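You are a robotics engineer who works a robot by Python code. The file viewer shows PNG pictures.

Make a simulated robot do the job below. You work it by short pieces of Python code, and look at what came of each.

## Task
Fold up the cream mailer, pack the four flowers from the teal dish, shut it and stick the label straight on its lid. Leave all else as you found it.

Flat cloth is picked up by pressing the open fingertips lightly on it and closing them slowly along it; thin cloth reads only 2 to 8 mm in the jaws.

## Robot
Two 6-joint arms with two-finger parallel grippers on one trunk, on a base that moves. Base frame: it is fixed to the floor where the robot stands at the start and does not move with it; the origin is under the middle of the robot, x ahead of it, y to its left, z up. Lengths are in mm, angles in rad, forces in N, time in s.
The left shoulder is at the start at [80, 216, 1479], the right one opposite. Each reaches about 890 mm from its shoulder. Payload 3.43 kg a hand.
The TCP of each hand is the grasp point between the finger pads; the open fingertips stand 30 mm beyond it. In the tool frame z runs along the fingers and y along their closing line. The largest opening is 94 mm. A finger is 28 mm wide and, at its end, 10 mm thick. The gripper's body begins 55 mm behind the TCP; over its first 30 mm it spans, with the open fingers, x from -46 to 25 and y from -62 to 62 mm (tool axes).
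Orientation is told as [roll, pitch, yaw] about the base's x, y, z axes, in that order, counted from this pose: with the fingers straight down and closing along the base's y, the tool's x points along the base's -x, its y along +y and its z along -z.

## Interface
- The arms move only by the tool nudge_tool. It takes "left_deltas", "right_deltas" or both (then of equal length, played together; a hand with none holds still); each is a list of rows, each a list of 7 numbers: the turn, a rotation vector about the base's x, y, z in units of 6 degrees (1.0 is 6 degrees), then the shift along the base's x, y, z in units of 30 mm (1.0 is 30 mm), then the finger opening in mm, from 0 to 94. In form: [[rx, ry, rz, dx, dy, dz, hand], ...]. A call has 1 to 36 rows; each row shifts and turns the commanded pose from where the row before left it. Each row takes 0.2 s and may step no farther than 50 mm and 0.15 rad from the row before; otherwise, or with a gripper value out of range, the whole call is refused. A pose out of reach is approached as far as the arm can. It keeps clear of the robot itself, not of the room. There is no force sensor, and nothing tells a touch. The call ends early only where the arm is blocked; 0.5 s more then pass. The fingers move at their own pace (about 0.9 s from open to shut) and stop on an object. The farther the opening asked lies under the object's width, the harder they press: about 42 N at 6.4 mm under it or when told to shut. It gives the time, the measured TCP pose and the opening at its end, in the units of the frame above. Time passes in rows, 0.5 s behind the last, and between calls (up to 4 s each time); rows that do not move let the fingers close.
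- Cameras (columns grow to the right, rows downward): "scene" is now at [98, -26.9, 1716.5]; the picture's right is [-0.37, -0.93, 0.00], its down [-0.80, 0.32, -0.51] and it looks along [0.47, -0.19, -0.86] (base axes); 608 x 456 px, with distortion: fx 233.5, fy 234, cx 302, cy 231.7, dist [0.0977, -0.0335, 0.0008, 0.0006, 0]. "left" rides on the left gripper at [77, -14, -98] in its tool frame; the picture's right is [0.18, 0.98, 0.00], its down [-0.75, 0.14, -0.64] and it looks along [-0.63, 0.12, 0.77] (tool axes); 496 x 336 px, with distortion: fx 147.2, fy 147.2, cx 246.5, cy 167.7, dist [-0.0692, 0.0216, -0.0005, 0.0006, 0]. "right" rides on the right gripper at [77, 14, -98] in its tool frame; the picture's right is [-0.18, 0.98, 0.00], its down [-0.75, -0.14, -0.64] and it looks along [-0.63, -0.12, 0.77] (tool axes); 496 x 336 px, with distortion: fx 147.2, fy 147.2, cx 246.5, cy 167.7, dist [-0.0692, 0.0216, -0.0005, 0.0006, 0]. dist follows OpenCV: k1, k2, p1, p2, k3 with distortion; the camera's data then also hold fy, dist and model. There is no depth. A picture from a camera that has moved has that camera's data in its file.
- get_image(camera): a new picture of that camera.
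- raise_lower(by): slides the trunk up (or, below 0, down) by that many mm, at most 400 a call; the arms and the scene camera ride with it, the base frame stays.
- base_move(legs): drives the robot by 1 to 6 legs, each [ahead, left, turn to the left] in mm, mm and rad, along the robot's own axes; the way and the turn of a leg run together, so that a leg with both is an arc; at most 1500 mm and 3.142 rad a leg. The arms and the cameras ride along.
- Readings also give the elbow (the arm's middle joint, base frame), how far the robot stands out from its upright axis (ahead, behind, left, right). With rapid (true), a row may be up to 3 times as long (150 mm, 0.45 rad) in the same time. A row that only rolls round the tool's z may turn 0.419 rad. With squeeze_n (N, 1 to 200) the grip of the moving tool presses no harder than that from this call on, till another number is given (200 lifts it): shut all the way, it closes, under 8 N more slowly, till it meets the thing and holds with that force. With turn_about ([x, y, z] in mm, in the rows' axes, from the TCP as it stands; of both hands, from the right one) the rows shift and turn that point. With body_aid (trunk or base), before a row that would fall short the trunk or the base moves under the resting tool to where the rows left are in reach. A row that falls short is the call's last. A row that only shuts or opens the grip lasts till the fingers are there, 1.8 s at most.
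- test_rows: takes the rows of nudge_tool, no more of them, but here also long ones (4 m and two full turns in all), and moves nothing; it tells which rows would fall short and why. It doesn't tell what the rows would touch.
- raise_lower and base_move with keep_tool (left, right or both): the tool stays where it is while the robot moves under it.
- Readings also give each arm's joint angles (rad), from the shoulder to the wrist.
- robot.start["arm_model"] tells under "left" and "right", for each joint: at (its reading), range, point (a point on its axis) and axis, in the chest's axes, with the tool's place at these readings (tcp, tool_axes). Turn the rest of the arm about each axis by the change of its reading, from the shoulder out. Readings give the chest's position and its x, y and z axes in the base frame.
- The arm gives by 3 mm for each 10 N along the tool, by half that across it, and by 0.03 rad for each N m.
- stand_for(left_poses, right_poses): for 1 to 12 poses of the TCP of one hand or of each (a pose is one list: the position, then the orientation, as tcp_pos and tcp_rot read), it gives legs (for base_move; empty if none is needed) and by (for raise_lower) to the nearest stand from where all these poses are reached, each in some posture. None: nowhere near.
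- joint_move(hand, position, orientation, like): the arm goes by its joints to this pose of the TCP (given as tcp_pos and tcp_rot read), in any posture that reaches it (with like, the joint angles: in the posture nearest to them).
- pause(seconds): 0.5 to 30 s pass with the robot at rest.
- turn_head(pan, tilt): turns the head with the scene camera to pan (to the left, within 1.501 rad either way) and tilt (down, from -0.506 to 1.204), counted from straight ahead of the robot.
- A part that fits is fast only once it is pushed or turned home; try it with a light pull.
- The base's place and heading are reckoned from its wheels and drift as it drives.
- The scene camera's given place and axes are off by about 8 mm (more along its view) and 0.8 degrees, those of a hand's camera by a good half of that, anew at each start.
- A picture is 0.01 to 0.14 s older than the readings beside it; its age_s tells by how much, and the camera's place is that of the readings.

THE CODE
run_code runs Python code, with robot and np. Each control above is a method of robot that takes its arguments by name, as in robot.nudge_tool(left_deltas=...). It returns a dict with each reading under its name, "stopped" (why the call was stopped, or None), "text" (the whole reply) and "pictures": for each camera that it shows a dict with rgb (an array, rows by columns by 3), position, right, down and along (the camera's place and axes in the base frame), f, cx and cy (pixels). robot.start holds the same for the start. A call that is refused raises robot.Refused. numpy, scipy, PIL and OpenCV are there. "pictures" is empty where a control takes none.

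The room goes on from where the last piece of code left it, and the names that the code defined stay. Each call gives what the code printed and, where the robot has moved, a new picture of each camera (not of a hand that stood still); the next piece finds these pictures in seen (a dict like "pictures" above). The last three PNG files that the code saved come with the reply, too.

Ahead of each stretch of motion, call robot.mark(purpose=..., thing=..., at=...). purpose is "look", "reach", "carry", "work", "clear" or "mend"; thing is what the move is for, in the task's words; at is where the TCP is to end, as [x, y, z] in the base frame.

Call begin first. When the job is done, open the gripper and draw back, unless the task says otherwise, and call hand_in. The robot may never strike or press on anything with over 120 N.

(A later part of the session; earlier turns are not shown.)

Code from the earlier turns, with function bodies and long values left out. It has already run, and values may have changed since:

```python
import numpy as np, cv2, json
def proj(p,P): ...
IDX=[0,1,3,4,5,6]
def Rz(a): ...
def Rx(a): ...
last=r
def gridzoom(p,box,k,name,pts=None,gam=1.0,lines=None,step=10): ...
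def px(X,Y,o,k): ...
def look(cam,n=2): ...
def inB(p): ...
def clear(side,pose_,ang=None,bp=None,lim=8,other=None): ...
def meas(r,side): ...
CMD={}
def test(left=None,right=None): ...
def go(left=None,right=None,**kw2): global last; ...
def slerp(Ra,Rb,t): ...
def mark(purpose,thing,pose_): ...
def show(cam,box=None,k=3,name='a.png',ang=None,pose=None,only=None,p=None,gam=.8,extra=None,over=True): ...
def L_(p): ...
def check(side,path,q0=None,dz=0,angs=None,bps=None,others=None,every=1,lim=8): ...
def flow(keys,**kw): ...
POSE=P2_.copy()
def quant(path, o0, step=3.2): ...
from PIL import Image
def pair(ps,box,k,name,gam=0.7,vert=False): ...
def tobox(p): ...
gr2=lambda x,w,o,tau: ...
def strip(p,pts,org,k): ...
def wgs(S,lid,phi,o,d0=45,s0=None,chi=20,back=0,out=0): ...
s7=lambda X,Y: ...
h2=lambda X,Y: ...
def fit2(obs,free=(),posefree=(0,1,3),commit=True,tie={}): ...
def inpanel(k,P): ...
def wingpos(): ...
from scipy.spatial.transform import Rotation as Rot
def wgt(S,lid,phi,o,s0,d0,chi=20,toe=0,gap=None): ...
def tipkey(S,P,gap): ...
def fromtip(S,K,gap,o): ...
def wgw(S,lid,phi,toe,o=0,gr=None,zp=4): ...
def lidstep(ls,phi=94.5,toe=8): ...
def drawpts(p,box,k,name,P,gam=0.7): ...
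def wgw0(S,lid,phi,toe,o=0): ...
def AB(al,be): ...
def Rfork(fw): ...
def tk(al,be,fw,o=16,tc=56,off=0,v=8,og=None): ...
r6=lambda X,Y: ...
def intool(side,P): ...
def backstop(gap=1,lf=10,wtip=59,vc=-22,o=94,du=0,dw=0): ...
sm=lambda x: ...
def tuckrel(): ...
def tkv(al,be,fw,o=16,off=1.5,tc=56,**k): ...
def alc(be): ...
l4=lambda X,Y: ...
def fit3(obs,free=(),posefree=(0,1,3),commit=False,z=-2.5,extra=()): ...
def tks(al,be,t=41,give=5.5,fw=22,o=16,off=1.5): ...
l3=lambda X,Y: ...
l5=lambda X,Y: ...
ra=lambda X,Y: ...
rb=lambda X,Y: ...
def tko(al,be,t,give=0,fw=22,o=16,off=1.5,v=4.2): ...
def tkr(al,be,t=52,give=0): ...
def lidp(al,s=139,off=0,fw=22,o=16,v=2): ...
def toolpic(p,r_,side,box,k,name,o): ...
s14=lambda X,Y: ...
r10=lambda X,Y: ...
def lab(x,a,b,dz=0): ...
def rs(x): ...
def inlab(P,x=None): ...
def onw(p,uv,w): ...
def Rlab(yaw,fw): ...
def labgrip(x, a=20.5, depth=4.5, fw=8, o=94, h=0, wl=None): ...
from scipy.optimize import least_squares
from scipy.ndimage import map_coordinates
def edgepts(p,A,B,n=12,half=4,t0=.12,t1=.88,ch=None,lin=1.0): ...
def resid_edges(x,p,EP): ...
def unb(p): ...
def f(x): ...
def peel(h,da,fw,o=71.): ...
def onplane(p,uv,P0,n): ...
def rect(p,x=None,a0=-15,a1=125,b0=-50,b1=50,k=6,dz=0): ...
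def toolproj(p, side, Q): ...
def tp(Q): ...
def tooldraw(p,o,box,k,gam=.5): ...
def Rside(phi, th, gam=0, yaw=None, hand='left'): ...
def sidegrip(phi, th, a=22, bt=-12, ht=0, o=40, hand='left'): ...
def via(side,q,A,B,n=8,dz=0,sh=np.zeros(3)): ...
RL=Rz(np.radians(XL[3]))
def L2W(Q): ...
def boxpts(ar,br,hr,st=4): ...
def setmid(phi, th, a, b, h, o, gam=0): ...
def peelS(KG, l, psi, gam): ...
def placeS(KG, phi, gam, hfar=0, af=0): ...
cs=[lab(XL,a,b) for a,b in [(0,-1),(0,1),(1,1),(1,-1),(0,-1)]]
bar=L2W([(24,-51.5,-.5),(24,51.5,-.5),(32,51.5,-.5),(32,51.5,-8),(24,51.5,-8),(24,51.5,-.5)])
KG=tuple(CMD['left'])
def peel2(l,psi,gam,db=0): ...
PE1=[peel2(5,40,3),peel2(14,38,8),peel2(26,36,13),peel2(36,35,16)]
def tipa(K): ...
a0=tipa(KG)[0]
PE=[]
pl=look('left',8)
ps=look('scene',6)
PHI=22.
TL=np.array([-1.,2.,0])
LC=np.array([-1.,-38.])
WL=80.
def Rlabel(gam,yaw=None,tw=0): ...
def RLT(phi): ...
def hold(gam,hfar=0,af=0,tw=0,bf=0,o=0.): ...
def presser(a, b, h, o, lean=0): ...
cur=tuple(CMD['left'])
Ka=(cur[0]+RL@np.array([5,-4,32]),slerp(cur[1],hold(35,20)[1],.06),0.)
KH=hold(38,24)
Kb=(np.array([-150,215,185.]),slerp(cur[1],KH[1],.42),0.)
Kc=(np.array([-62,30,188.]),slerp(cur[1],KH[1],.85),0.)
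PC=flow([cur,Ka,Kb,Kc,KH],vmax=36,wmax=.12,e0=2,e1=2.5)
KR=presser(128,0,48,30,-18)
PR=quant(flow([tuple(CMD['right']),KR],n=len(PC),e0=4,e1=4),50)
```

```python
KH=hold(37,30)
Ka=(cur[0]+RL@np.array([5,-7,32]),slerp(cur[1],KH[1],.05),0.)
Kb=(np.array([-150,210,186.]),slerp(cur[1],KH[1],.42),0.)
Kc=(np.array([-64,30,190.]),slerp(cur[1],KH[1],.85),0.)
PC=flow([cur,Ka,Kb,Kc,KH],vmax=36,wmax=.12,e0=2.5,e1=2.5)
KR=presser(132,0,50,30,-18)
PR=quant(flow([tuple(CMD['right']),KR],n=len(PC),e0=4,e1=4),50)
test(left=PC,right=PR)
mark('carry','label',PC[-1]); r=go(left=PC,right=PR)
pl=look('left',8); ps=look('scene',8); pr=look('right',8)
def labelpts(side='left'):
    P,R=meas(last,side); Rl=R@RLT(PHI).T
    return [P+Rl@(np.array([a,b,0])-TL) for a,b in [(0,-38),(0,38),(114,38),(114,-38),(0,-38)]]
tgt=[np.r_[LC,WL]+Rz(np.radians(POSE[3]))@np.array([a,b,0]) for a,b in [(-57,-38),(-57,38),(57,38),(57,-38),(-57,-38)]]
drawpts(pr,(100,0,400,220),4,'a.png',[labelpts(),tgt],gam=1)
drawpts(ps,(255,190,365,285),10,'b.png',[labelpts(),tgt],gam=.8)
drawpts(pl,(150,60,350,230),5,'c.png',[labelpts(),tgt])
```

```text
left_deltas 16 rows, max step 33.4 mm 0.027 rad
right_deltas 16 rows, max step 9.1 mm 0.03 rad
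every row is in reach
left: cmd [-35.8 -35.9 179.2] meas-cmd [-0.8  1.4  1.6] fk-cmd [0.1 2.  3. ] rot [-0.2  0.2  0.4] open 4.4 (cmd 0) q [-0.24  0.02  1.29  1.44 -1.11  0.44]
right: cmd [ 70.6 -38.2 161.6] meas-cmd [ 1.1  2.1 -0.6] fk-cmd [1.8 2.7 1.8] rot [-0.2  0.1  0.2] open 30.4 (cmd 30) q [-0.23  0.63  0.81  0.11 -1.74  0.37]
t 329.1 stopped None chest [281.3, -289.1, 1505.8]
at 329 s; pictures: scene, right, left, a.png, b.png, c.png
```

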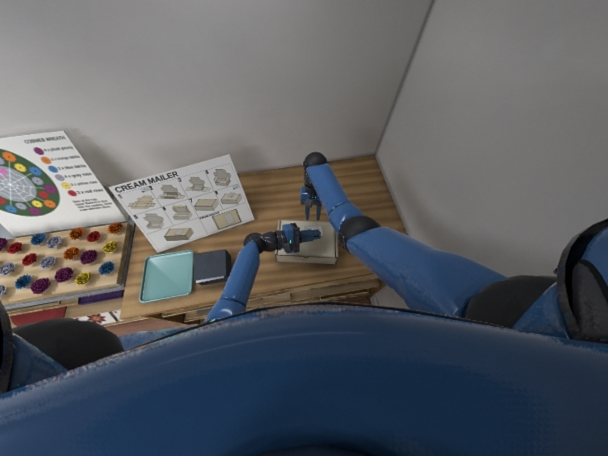

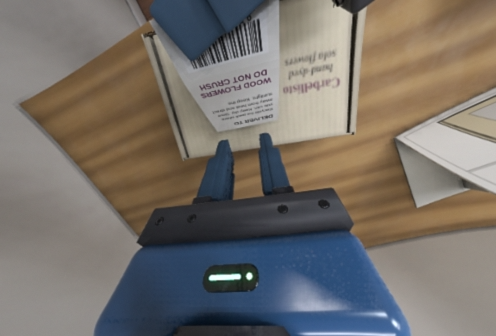

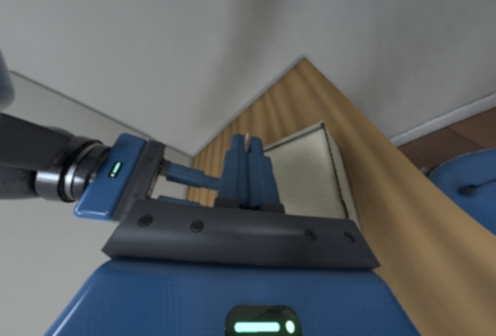

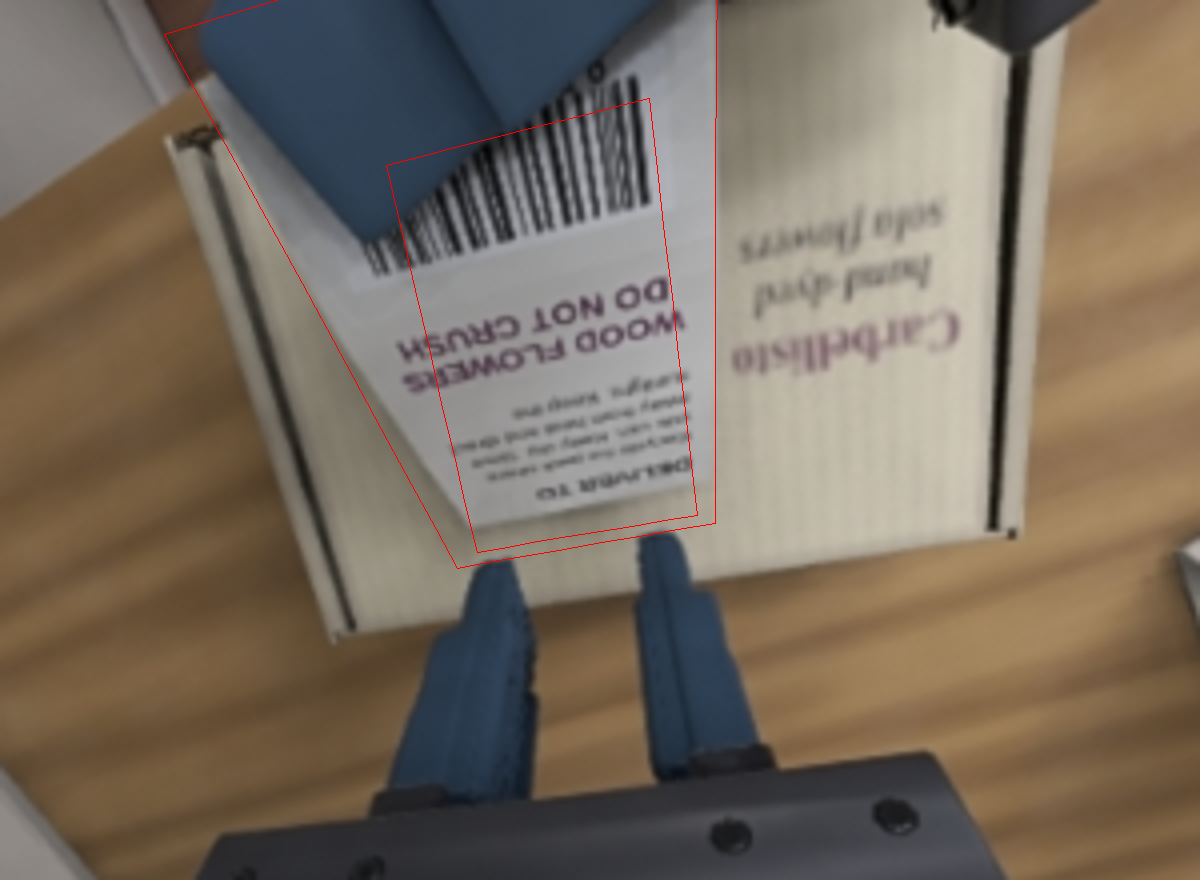

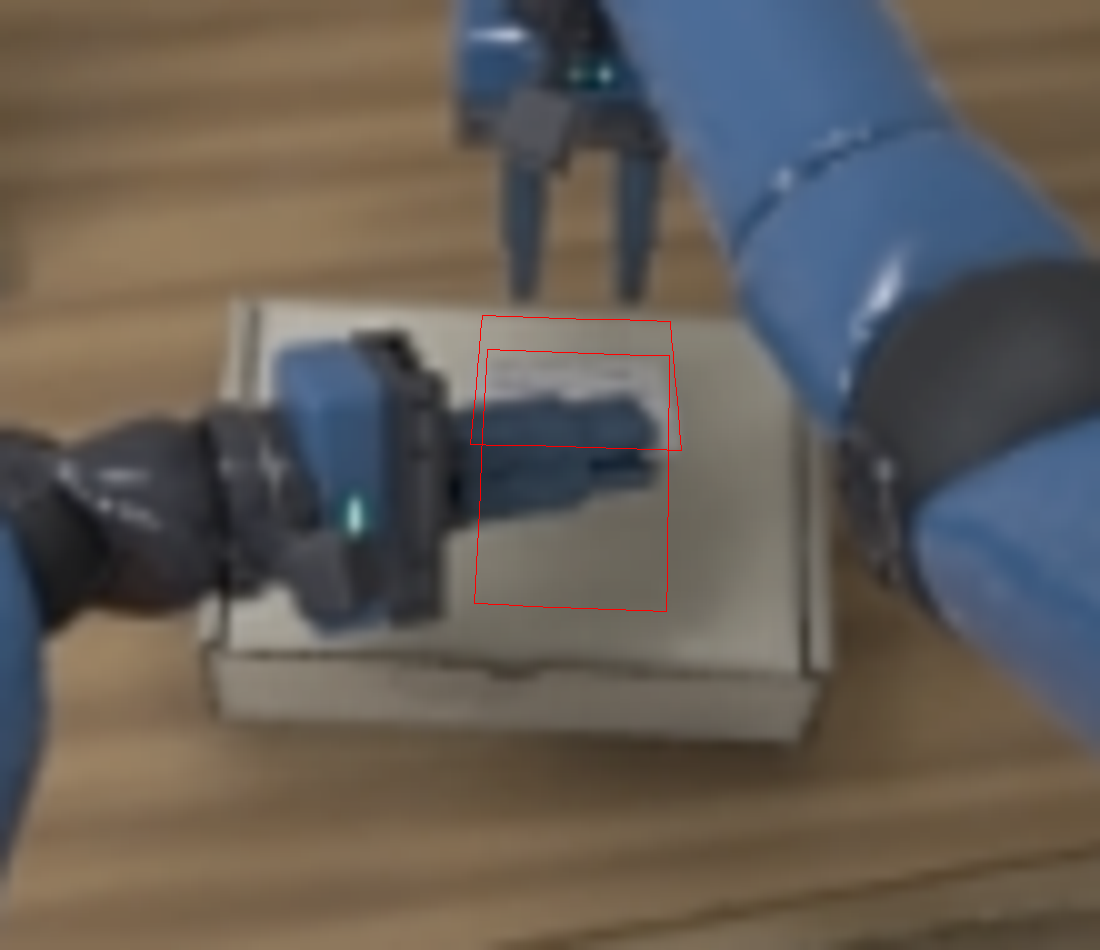

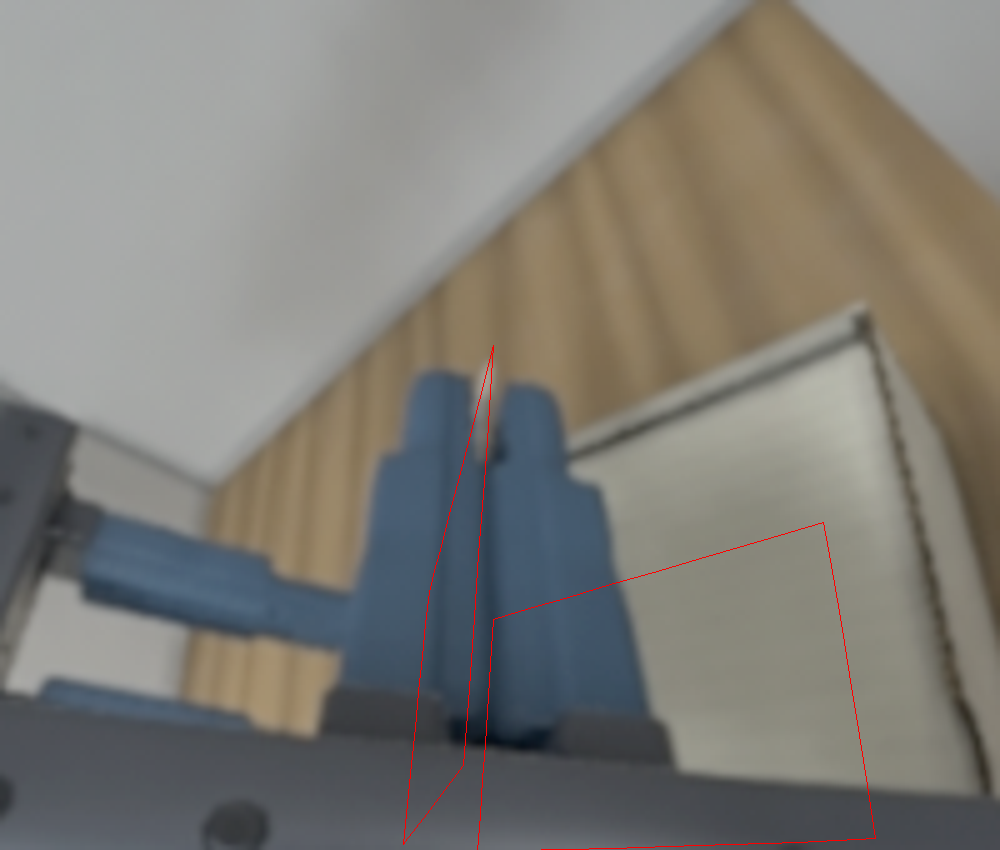

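```python
PRA=pr; PSA=ps; LA=dict(last)
a=np.asarray(pr['rgb']).astype(float); 
yb=(a[...,0]+a[...,1])/2-a[...,2]   # cream vs white
im=np.clip((yb[0:170,130:380]+5)*7,0,255).astype(np.uint8)
Image.fromarray(im).resize((1250,850),Image.BICUBIC).save('a.png')
gridzoom(pr,(130,0,380,170),5,'b.png',gam=1.0)
print(inlab(inB(pr)['position'],np.r_[LC[0]-57,LC[1],WL,POSE[3]]).round(1))
```

```text
[ 85.7  18.4 201.5]
at 329 s; pictures: a.png, b.png
```

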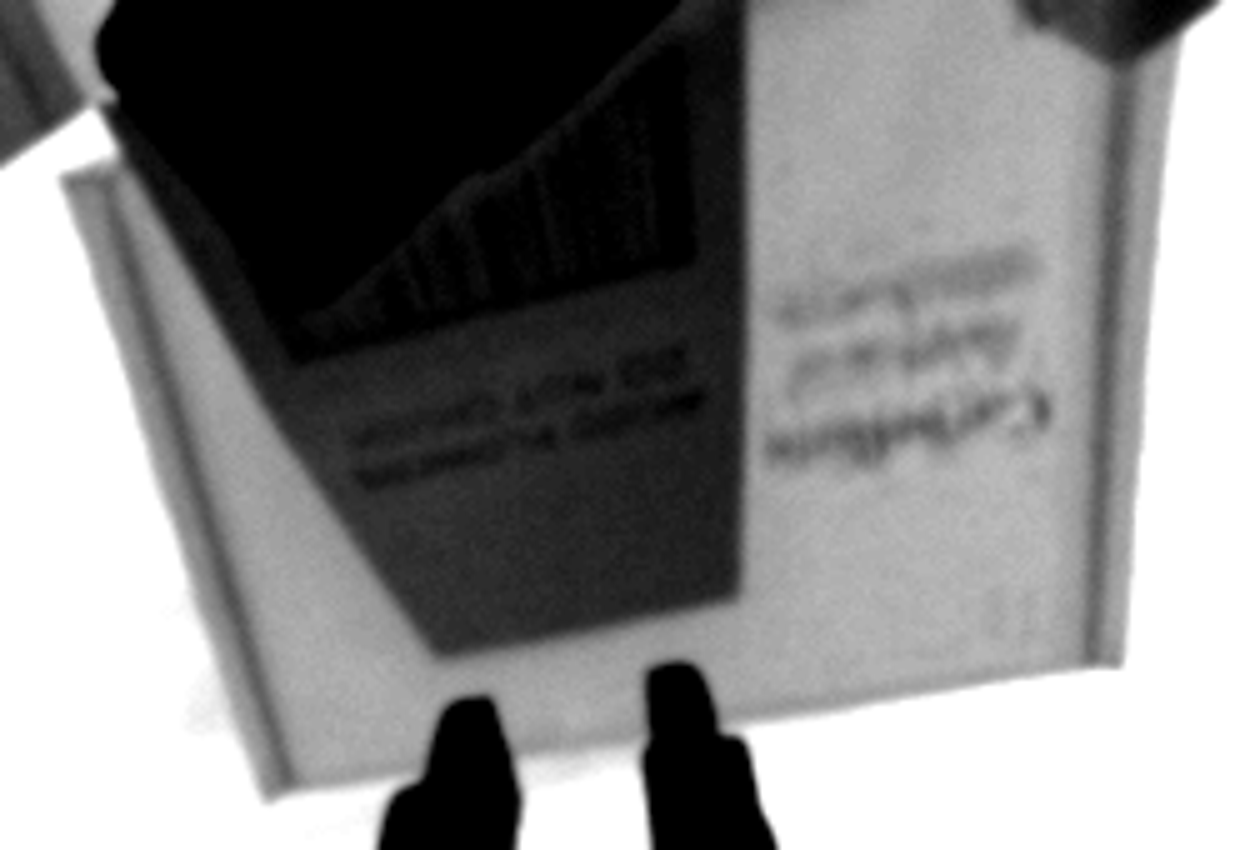

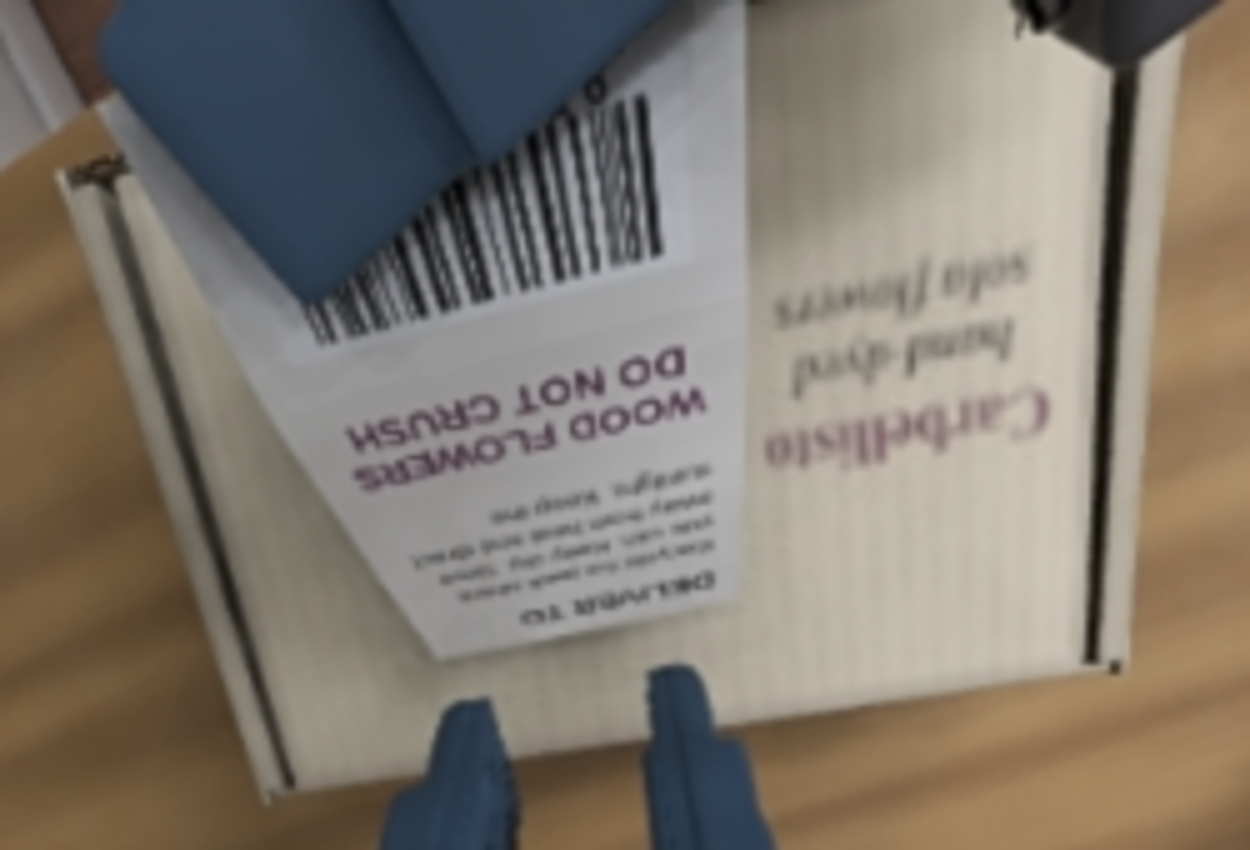

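```python
def ybch(p):
    a=np.asarray(p['rgb']).astype(float); return ((a[...,0]+a[...,1])/2-a[...,2])/(a.mean(2)+10)*150
def lineedge(g,A,B,n=14,half=3.5,mode='edge'):
    A=np.array(A,float);B=np.array(B,float); d=(B-A)/np.linalg.norm(B-A); nn=np.array([-d[1],d[0]]); out=[]
    s=np.linspace(-half,half,71)
    for t in np.linspace(0,1,n):
        c=A+(B-A)*t; f=np.mean([map_coordinates(g,[(c+j*d+s[:,None]*nn)[:,1],(c+j*d+s[:,None]*nn)[:,0]],order=3) for j in(-1,0,1)],0)
        df=np.abs(np.gradient(f,s)) if mode=='edge' else f.max()-f
        wgt=np.clip(df-df.max()*.5,0,None); out.append(c+nn*(wgt*s).sum()/wgt.sum())
    return np.array(out)
o=(130,0);k=5; G=ybch(PRA); Y_=np.asarray(PRA['rgb']).astype(float).mean(2)
pp=lambda X,Y: px(X,Y,o,k)
gapL=lineedge(Y_,pp(1123,90),pp(1093,640),mode='dark'); gapR=lineedge(Y_,pp(122,230),pp(283,765),mode='dark')
back=np.vstack([lineedge(Y_,pp(310,790),pp(385,780),4),lineedge(Y_,pp(530,757),pp(630,742),5),lineedge(Y_,pp(740,725),pp(1060,679),10)])
def fitline(E_,w=WL,p=PRA):
    Q=np.array([onw(p,e,w) for e in E_])[:,:2]; c=Q.mean(0); d=np.linalg.svd(Q-c)[2][0]; return c,d,np.abs(np.cross(d,Q-c)).max()
for nm,E_ in [('gapL',gapL),('gapR',gapR),('back',back)]:
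    c,d,e=fitline(E_); print(nm,c.round(1),((np.degrees(np.arctan2(d[1],d[0]))+45)%90-45).round(2),round(e,2))
eL=lineedge(G,pp(747,20),pp(739,575),16); eR=np.vstack([lineedge(G,pp(140,195),pp(275,420),7),lineedge(G,pp(295,450),pp(420,635),7)]); eF=lineedge(G,pp(465,654),pp(715,603),10)
def shape(x,a,b):
    # x: near-end centre (3), yaw, twist, slope at the pinch, added droop
    s=np.linspace(0,114,115); th=np.radians(x[5]+x[6]*(1-(1-np.clip((s-12)/102,0,1))**3))
    U=np.r_[0,np.cumsum(np.cos(th))[:-1]]; H=-np.r_[0,np.cumsum(np.sin(th))[:-1]]
    Q=np.c_[np.interp(a,s,U),b+0*np.array(a),np.interp(a,s,H)]
    return x[:3]+Q@(Rz(np.radians(x[3]))@Rot.from_rotvec([np.radians(x[4]),0,0]).as_matrix()).T
def dcurve(p,Q,E_):
    uv=np.array(proj(inB(p),Q)).reshape(-1,2); r=[]
    for e in E_:
        i=min(np.argmin(np.linalg.norm(uv-e,axis=1)),len(uv)-2); d=uv[i+1]-uv[i]; r.append(np.cross(d/np.linalg.norm(d),e-uv[i]))
    return np.array(r)
A_=np.linspace(0,114,115); B_=np.linspace(-38,38,77)
P,R=meas(LA,'left'); Rl=R@RLT(PHI).T; N0=P-Rl@TL; print('nominal near end',N0.round(1))
def f(x): return np.r_[dcurve(PRA,shape(x,A_,38),eL)/.3,dcurve(PRA,shape(x,A_,-38),eR)/.3,dcurve(PRA,shape(x,114+0*B_,B_),eF)/.3,(x[:3]-N0)/2,x[4]/2,(x[5]-38)/4]
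s=least_squares(f,np.r_[N0,0,0,37,8]); XS=s.x; print(XS.round(2),np.sqrt(np.diag(np.linalg.inv(s.jac.T@s.jac))).round(2)); print((s.fun[:40]*.3).round(1))
print('far corners',shape(XS,np.array([114,114.]),np.array([38,-38.])).round(1))
drawpts(PRA,(130,0,380,170),5,'a.png',[shape(XS,A_[::6],38),shape(XS,A_[::6],-38),shape(XS,114+0*B_[::19],B_[::19])],gam=1)
drawpts(PSA,(285,210,345,255),18,'b.png',[shape(XS,A_[::6],38),shape(XS,A_[::6],-38),shape(XS,114+0*B_[::19],B_[::19])],gam=1)
```

```text
gapL [ 8.8 96.4] 0.18 0.09
gapR [  -2.4 -128.9] -0.54 0.15
back [ 78.2 -10.8] -0.17 0.36
nominal near end [-35.9 -36.4 180.2]
[-3.4640e+01 -3.6150e+01  1.7614e+02  1.2900e+00 -1.1000e-01  3.1650e+01
  1.9870e+01] [0.77 0.1  0.65 0.29 0.31 1.02 1.44]
[-0.3 -0.1 -0.   0.1  0.1  0.   0.   0.1  0.1 -0.   0.3  0.2  0.   0.1
 -0.1 -0.2 -0.  -0.3 -0.4 -0.1 -0.   0.4  0.5  0.4  0.1 -0.2  0.  -0.1
 -0.2 -0.2 -0.1 -0.2  0.1  0.2  0.3  0.1  0.2 -0.1 -0.2 -0.2]
far corners [[ 44.6   3.5  96.2]
 [ 46.3 -72.5  96.3]]
at 329 s; pictures: a.png, b.png
```

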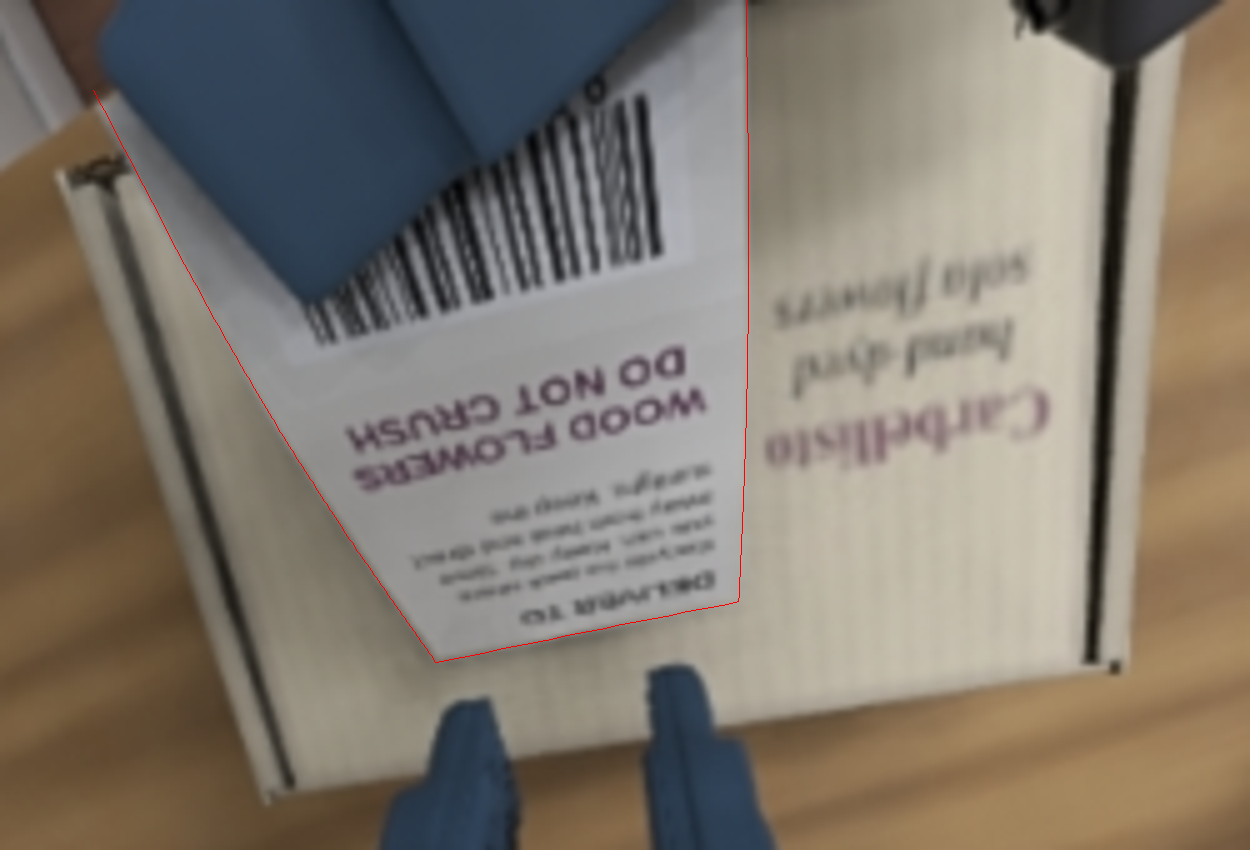

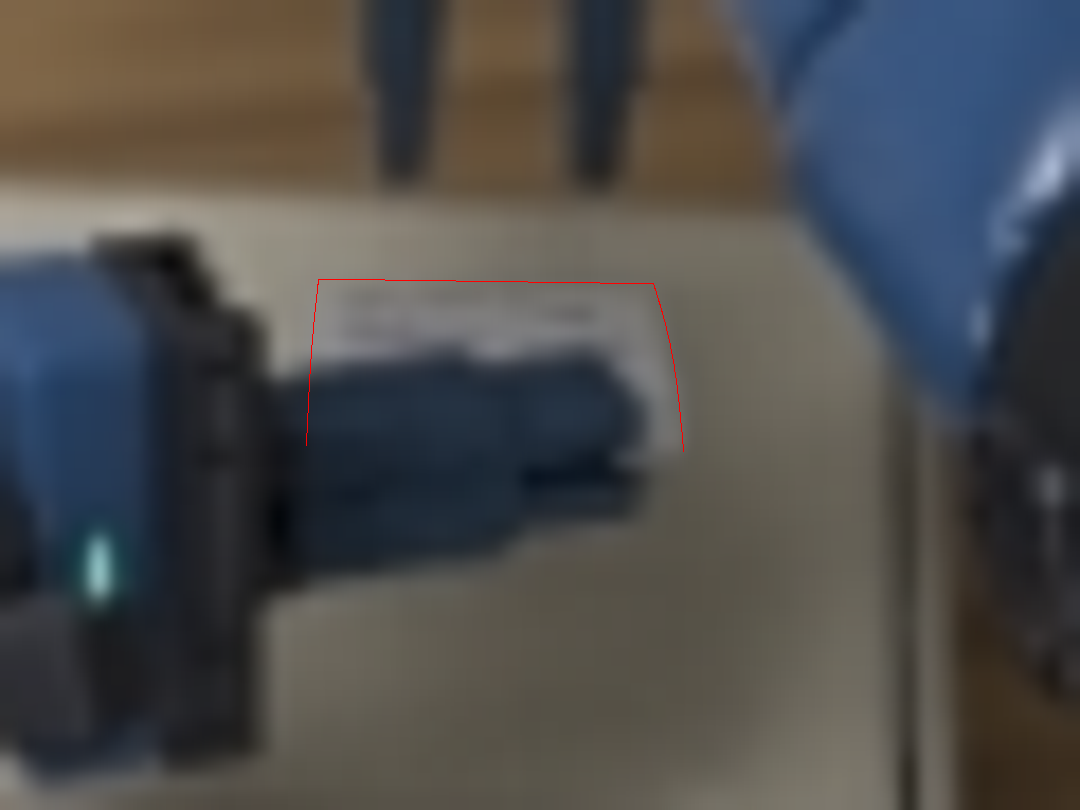

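```python
cur=tuple(CMD['left']); FE=shape(XS,np.array([114.]),0.)[0]
FT=np.array([56.5,-39.3,80.]); Ry=Rz(np.radians(-1.5))
KA=(FT+[0,0,4]+Ry@(cur[0]-FE),Ry@cur[1],0.); print(KA[0].round(1),FE.round(1))
for ln in (-18,-22):
  for b in (0,-8,-14):
    for D_,h,g in [(93,65,49),(86,62,52)]:
        Rg=Rot.from_rotvec([0,np.radians(g-37),0]).as_matrix()
        K=(np.array([FT[0]-D_,KA[0][1],80+h]),Rg@KA[1],0.)
        print(ln,b,D_,clear('left',K,lim=30,other=presser(104,b,0,26,ln)))
```

```text
[-24.8 -38.5 166.9] [ 45.5 -34.5  96.3]
Traceback (most recent call last):
  File "code299", line 9, in <module>
    print(ln,b,D_,clear('left',K,lim=30,other=presser(104,b,0,26,ln)))
                  ~~~~~^^^^^^^^^^^^^^^^^^^^^^^^^^^^^^^^^^^^^^^^^^^^^^
  File "code18", line 15, in clear
    P,R,o=pose_; T=boxT(ang,bp); out={}
                   ~~~~^^^^^^^^
  File "code37", line 5, in boxT
    T={'floor':T4(Rz(D(pose[3]))@Ry(D(pose[4]))@Rx(D(pose[5])),pose[:3])}
                                 ~~^^^^^^^^^^^^
TypeError: 'numpy.ndarray' object is not callable
at 329 s; pictures: none, as the robot has not moved
```

```python
Ryaw=Ry
def Ry(a): return Rot.from_rotvec([0,a,0]).as_matrix()
print(Rx(.3).round(3), Rz(.3).round(3))
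def lay(D_,h,g,o=0.): return (np.array([FT[0]-D_,KA[0][1],80+h]),Ry(np.radians(g-37))@KA[1],o)
for ln in (-18,-22):
  for b in (0,-8,-14):
    for D_,h,g in [(93,65,49),(86,62,52)]:
        print(ln,b,D_,clear('left',lay(D_,h,g),lim=30,other=presser(104,b,0,26,ln)))
```

```text
[[ 1.     0.     0.   ]
 [ 0.     0.955 -0.296]
 [ 0.     0.296  0.955]] [[ 0.955 -0.296  0.   ]
 [ 0.296  0.955  0.   ]
 [ 0.     0.     1.   ]]
-18 0 93 {'FW': ('body', 18.2), 'lid': ('body', 9.3), 'tuck': ('body', 12.6), 'SL': ('blue', 28.3), 'IL': ('blue', 28.3), 'OTHER': ('body', 7.7)}
-18 0 86 {'FW': ('body', 20.6), 'lid': ('body', 8.0), 'tuck': ('body', 14.6), 'WL': ('blue', 28.6), 'OL': ('blue', 29.6), 'SL': ('blue', 27.3), 'IL': ('blue', 27.3), 'OTHER': ('body', 6.9)}
-18 -8 93 {'FW': ('body', 18.2), 'lid': ('body', 9.3), 'tuck': ('body', 12.6), 'SL': ('blue', 28.3), 'IL': ('blue', 28.3), 'OTHER': ('body', 15.3)}
-18 -8 86 {'FW': ('body', 20.6), 'lid': ('body', 8.0), 'tuck': ('body', 14.6), 'WL': ('blue', 28.6), 'OL': ('blue', 29.6), 'SL': ('blue', 27.3), 'IL': ('blue', 27.3), 'OTHER': ('body', 11.3)}
-18 -14 93 {'FW': ('body', 18.2), 'lid': ('body', 9.3), 'tuck': ('body', 12.6), 'SL': ('blue', 28.3), 'IL': ('blue', 28.3), 'OTHER': ('body', 20.4)}
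-18 -14 86 {'FW': ('body', 20.6), 'lid': ('body', 8.0), 'tuck': ('body', 14.6), 'WL': ('blue', 28.6), 'OL': ('blue', 29.6), 'SL': ('blue', 27.3), 'IL': ('blue', 27.3), 'OTHER': ('body', 16.1)}
-22 0 93 {'FW': ('body', 18.2), 'lid': ('body', 9.3), 'tuck': ('body', 12.6), 'SL': ('blue', 28.3), 'IL': ('blue', 28.3), 'OTHER': ('body', 11.9)}
-22 0 86 {'FW': ('body', 20.6), 'lid': ('body', 8.0), 'tuck': ('body', 14.6), 'WL': ('blue', 28.6), 'OL': ('blue', 29.6), 'SL': ('blue', 27.3), 'IL': ('blue', 27.3), 'OTHER': ('body', 11.5)}
-22 -8 93 {'FW': ('body', 18.2), 'lid': ('body', 9.3), 'tuck': ('body', 12.6), 'SL': ('blue', 28.3), 'IL': ('blue', 28.3), 'OTHER': ('body', 17.8)}
-22 -8 86 {'FW': ('body', 20.6), 'lid': ('body', 8.0), 'tuck': ('body', 14.6), 'WL': ('blue', 28.6), 'OL': ('blue', 29.6), 'SL': ('blue', 27.3), 'IL': ('blue', 27.3), 'OTHER': ('body', 15.9)}
-22 -14 93 {'FW': ('body', 18.2), 'lid': ('body', 9.3), 'tuck': ('body', 12.6), 'SL': ('blue', 28.3), 'IL': ('blue', 28.3), 'OTHER': ('body', 23.1)}
-22 -14 86 {'FW': ('body', 20.6), 'lid': ('body', 8.0), 'tuck': ('body', 14.6), 'WL': ('blue', 28.6), 'OL': ('blue', 29.6), 'SL': ('blue', 27.3), 'IL': ('blue', 27.3), 'OTHER': ('body', 20.0)}
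at 329 s; pictures: none, as the robot has not moved
```

```python
P_=[(cur[0]+(KA[0]-cur[0])*t,slerp(cur[1],KA[1],min(1,t*1.2)),0.) for t in (.2,.55,.85,1)]
mark('carry','label',KA); r=go(left=P_)
pr=look('right',8); PRB=pr
def autofit(p,x0,N0,prior=(2,2,4),amin=(12,14)):
    G=ybch(p); uvf=lambda a,b: np.array(proj(inB(p),shape(x0,np.array([a],float),b))).ravel()
    def curve(ab):
        out=[]
        for (a,b),(a2,b2) in ab:
            u1,u2=uvf(a,b),uvf(a2,b2)
            if u1[1]>4: out.append(lineedge(G,u1,u1+(u2-u1)*.01,1,half=4)[0])
        return np.array(out)
    eL=curve([((a,38),(a+2,38)) for a in np.linspace(amin[0],106,14)]); eR=curve([((a,-38),(a+2,-38)) for a in np.linspace(amin[1],106,14)]); eF=curve([((114,b),(114,b+2)) for b in np.linspace(-31,31,10)])
    def f(x): return np.r_[dcurve(p,shape(x,A_,38),eL)/.3,dcurve(p,shape(x,A_,-38),eR)/.3,dcurve(p,shape(x,114+0*B_,B_),eF)/.3,(x[:3]-N0)/prior[0],x[4]/prior[1],(x[5]-x0[5])/prior[2]]
    s=least_squares(f,x0,loss='soft_l1'); print(np.round(s.x,2).tolist(),'rms px',np.sqrt(np.mean(s.fun[:-5]**2)).round(2)*.3); return s.x
x0=XS.copy(); x0[:3]=FT+[0,0,4]+Ryaw@(XS[:3]-FE); x0[3]-=1.5
P,R=meas(last,'left'); N0=P-R@RLT(PHI).T@TL
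XS2=autofit(pr,x0,N0); print('far corners',shape(XS2,np.array([114,114.]),np.array([38,-38.])).round(1))
drawpts(pr,(130,0,380,170),5,'a.png',[shape(XS2,A_[::6],38),shape(XS2,A_[::6],-38),shape(XS2,114+0*B_[::19],B_[::19])],gam=1)
```

```text
left: cmd [-24.8 -38.5 166.9] meas-cmd [0.7 1.4 0.3] fk-cmd [1.6 1.3 3.2] rot [-0.4  0.2  0.4] open 4.4 (cmd 0) q [-0.24  0.09  1.17  1.47 -1.13  0.37]
right: cmd [ 70.6 -38.2 161.6] meas-cmd [ 1.1  2.2 -0.6] fk-cmd [1.8 2.7 1.8] rot [-0.2 -0.   0.2] open 30.4 (cmd 30) q [-0.23  0.63  0.81  0.11 -1.74  0.37]
t 330.3 stopped None chest [281.3, -289.1, 1505.8]
[-22.68, -39.07, 162.75, -0.55, 0.3, 30.33, 21.5] rms px 0.612
far corners [[ 58.   -1.4  83.5]
 [ 57.3 -77.4  83.1]]
at 330 s; pictures: scene, left, a.png
```

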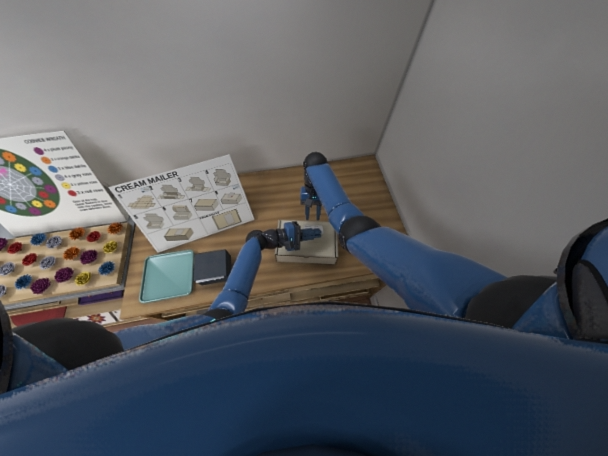

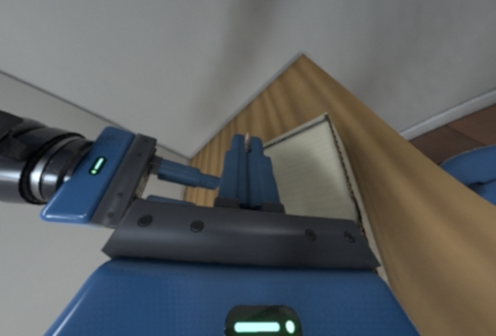

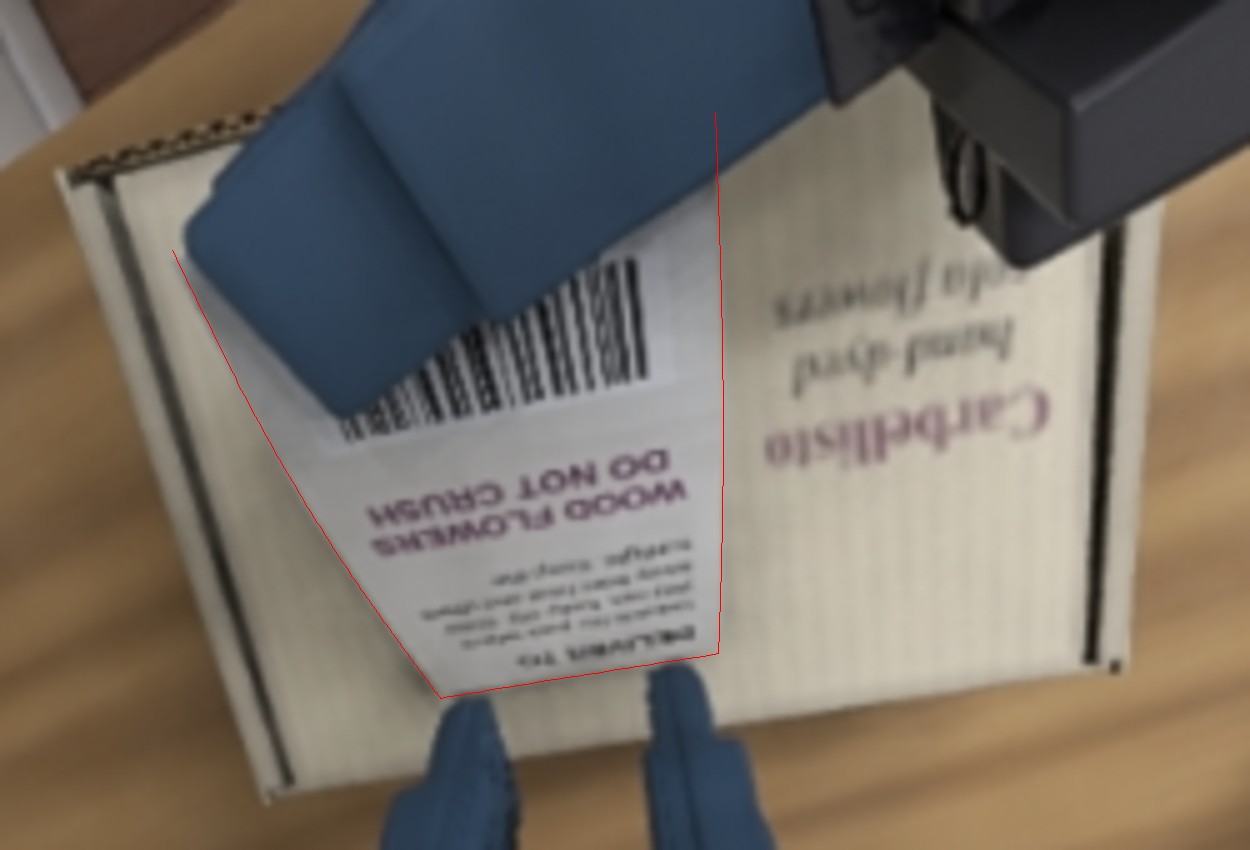

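```python
PB=[lay(81.3,84.5,37.3),lay(81.8,82,38.3),lay(85,78,40.5),lay(89,73,43),lay(92.5,68.5,45.5),lay(94.5,65.5,47.5),lay(95,64.5,48.5)]
KR=presser(112,-7,22,26,-20)
PR=quant(flow([tuple(CMD['right']),KR],n=len(PB),e0=2,e1=2),30)
check('left',PB,lim=12,others=PR,every=2); check('right',PR,lim=12,every=3)
mark('carry','label',PB[-1]); r=go(left=PB,right=PR)
pl=look('left',8); ps=look('scene',8); pr=look('right',8)
tgt=[np.array([-0.3,-39.3,80])+Rz(np.radians(POSE[3]))@np.array([a,b,0]) for a,b in [(-57,-38),(-57,38),(57,38),(57,-38),(-57,-38)]]
drawpts(pr,(130,0,380,190),5,'a.png',[tgt],gam=1)
drawpts(ps,(255,190,365,285),10,'b.png',[tgt],gam=.8)
drawpts(pl,(150,90,380,230),5,'c.png',[tgt])
```

```text
l 0 [-25. -39. 164.] o0 q [-0.25  0.1   1.14  1.47 -1.13  0.36]  dq0.02 
l 2 [-28. -39. 158.] o0 q [-0.25  0.1   1.13  1.45 -1.13  0.4 ]  dq0.03 
l 4 [-36. -39. 148.] o0 q [-0.25  0.1   1.11  1.43 -1.15  0.48]  dq0.04 lid:body=11
l 6 [-38. -39. 144.] o0 q [-0.25  0.1   1.1   1.42 -1.16  0.53]  dq0.02 lid:body=9 tuck:body=11
r 0 [ 70. -39. 160.] o30 q [-0.23  0.62  0.83  0.11 -1.74  0.37]  dq0.02 
r 3 [ 59. -42. 145.] o30 q [-0.23  0.6   0.8   0.12 -1.72  0.36]  dq0.01 
r 6 [ 52. -45. 134.] o26 q [-0.22  0.6   0.77  0.12 -1.7   0.36]  dq0.00 
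left: cmd [-38.5 -38.5 144.5] meas-cmd [-0.2  3.4 -1.2] fk-cmd [0.2 2.1 1.8] rot [-0.4  0.1  0.1] open 4.4 (cmd 0) q [-0.24  0.1   1.11  1.42 -1.16  0.53]
right: cmd [ 51.7 -45.2 133.7] meas-cmd [0.9 1.9 0.5] fk-cmd [1.4 2.5 2.2] rot [-0.2  0.2  0.1] open 26.2 (cmd 26) q [-0.23  0.61  0.76  0.12 -1.7   0.36]
t 332.2 stopped None chest [281.2, -289.1, 1505.8]
at 332 s; pictures: scene, right, left, a.png, b.png, c.png
```

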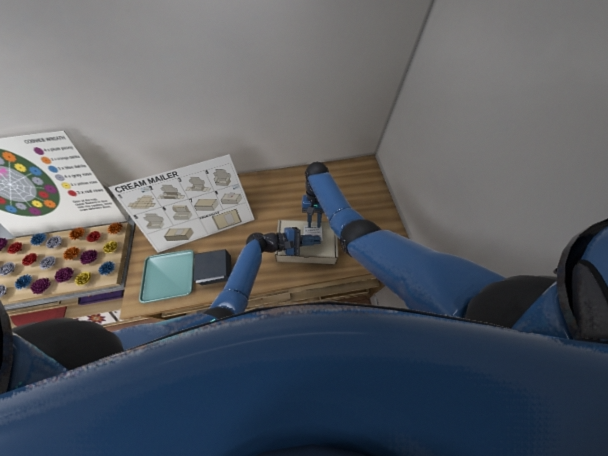

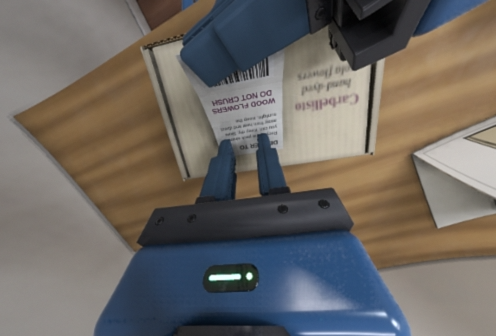

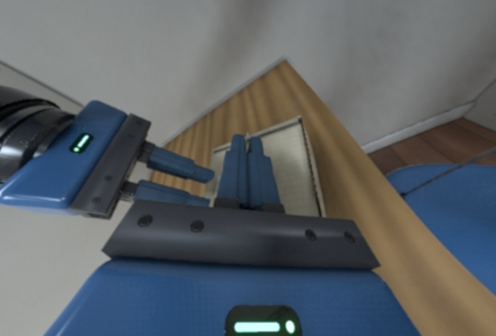

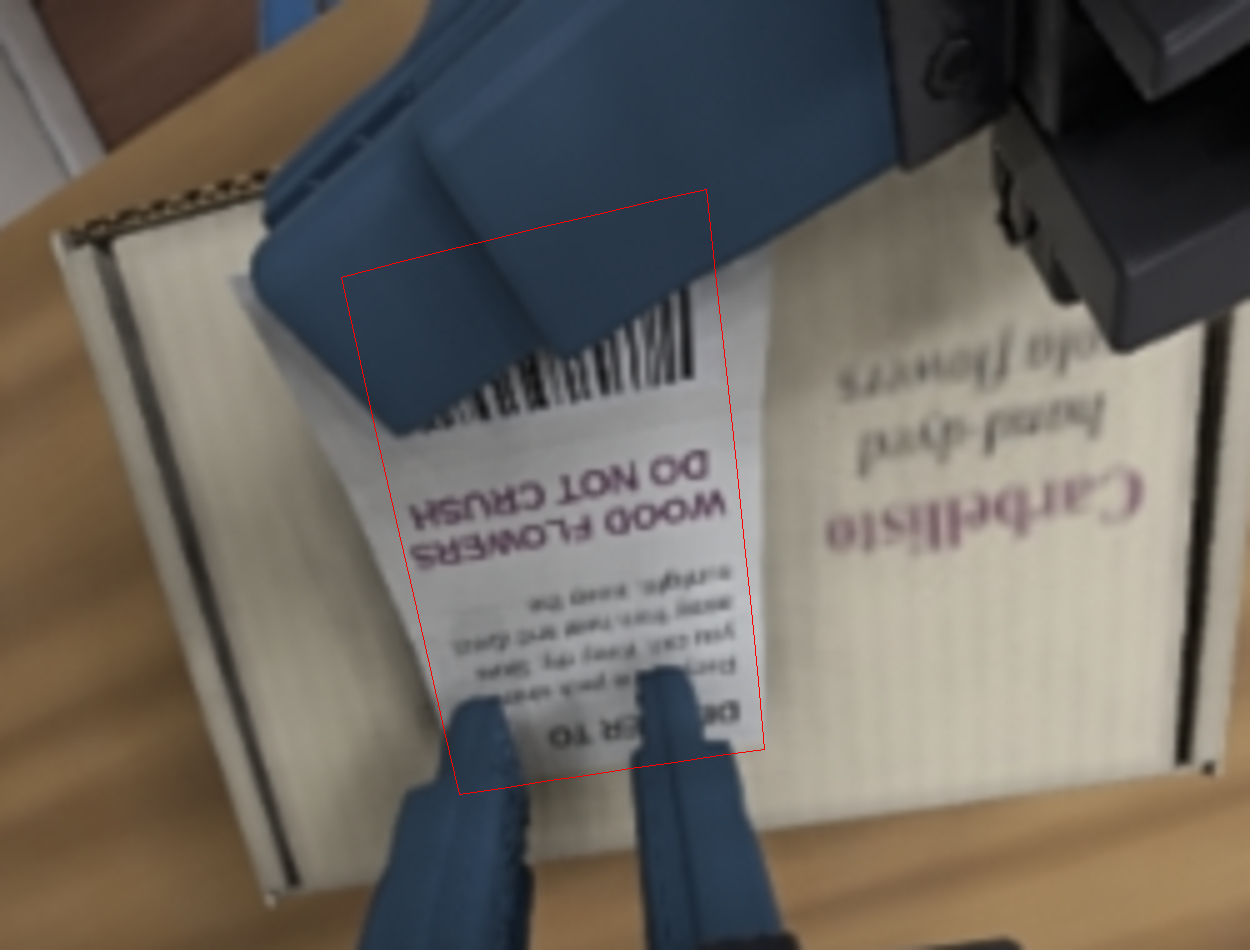

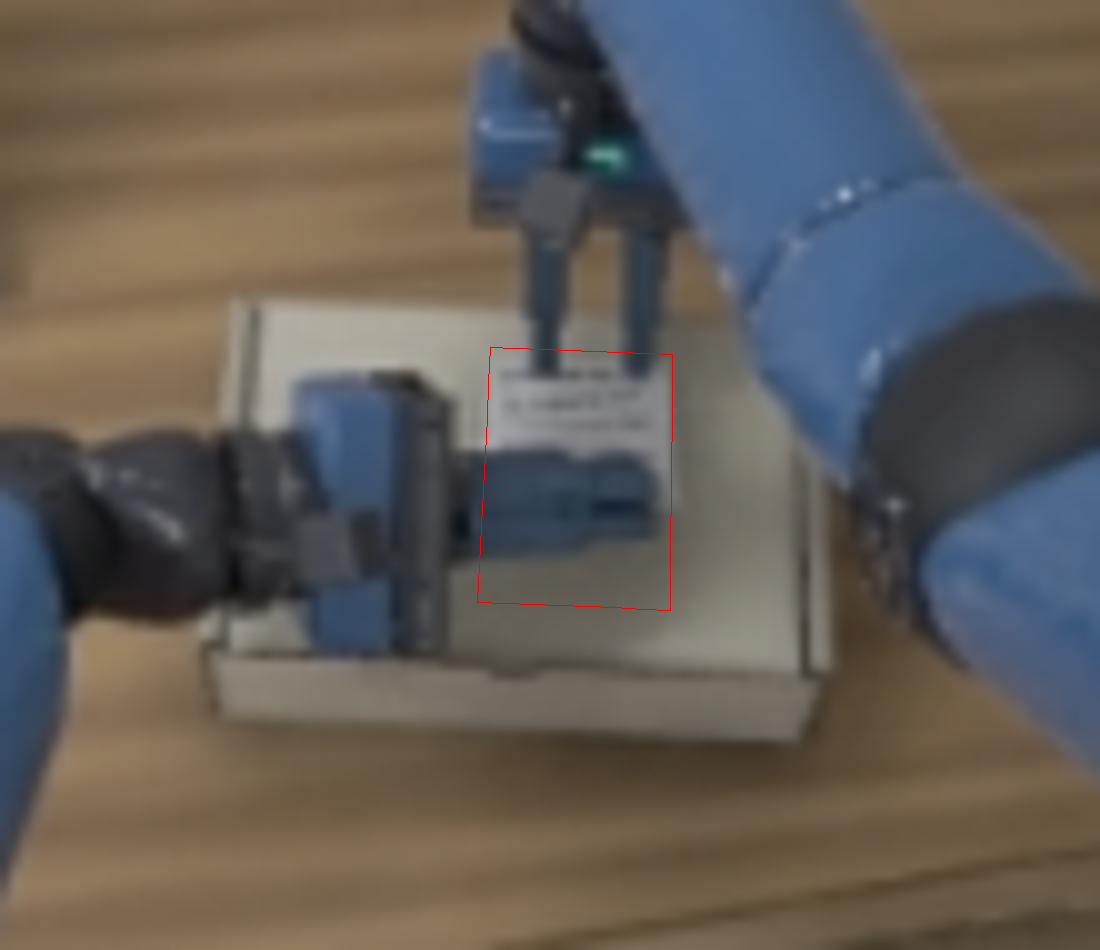

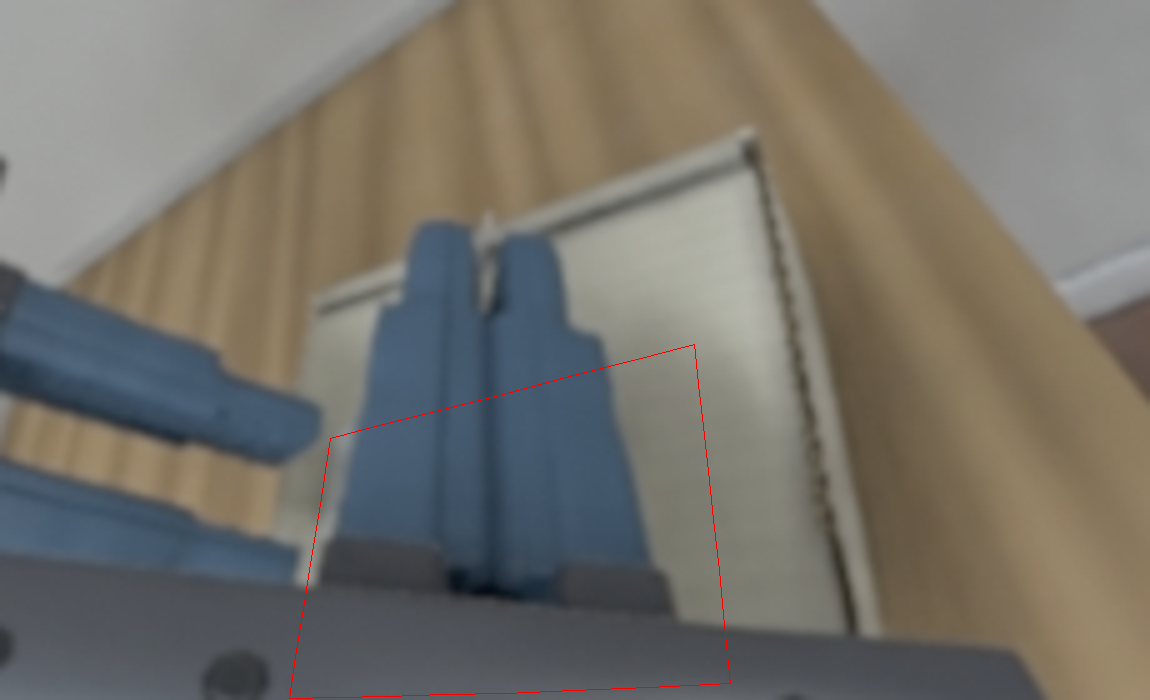

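```python
PR=[presser(109,-7,15,26,-20),presser(106,-7,8,26,-20),presser(104.5,-7,3,26,-20),presser(104,-7,0,26,-20),presser(104,-7,-1.5,26,-20),presser(104,-7,-1.5,26,-20)]
PB=[lay(94.5,64.4,48.8),lay(92.5,64,49.8),lay(90.5,63.7,51),lay(89.3,63.5,51.7),lay(89,63.5,52),lay(89,63.5,52)]
mark('work','label',PR[-1]); r=go(left=PB,right=PR)
pl=look('left',8); ps=look('scene',8); pr=look('right',8)
drawpts(pr,(130,10,390,200),4,'a.png',[tgt],gam=1)
drawpts(pl,(150,90,380,230),5,'c.png',[tgt])
```

```text
left: cmd [-32.5 -38.5 143.5] meas-cmd [-0.9  2.9 -0.3] fk-cmd [-1.2  1.1  0.9] rot [-0.3 -0.1  0.3] open 4.4 (cmd 0) q [-0.24  0.13  1.08  1.4  -1.17  0.59]
right: cmd [ 43.7 -45.2 110.2] meas-cmd [1.8 2.  5.9] fk-cmd [1.  2.3 4.4] rot [-0.1  0.1  0.3] open 26.2 (cmd 26) q [-0.23  0.62  0.68  0.12 -1.62  0.35]
t 333.5 stopped None chest [278.5, -289.9, 1504.3]
at 334 s; pictures: scene, right, left, a.png, c.png
```

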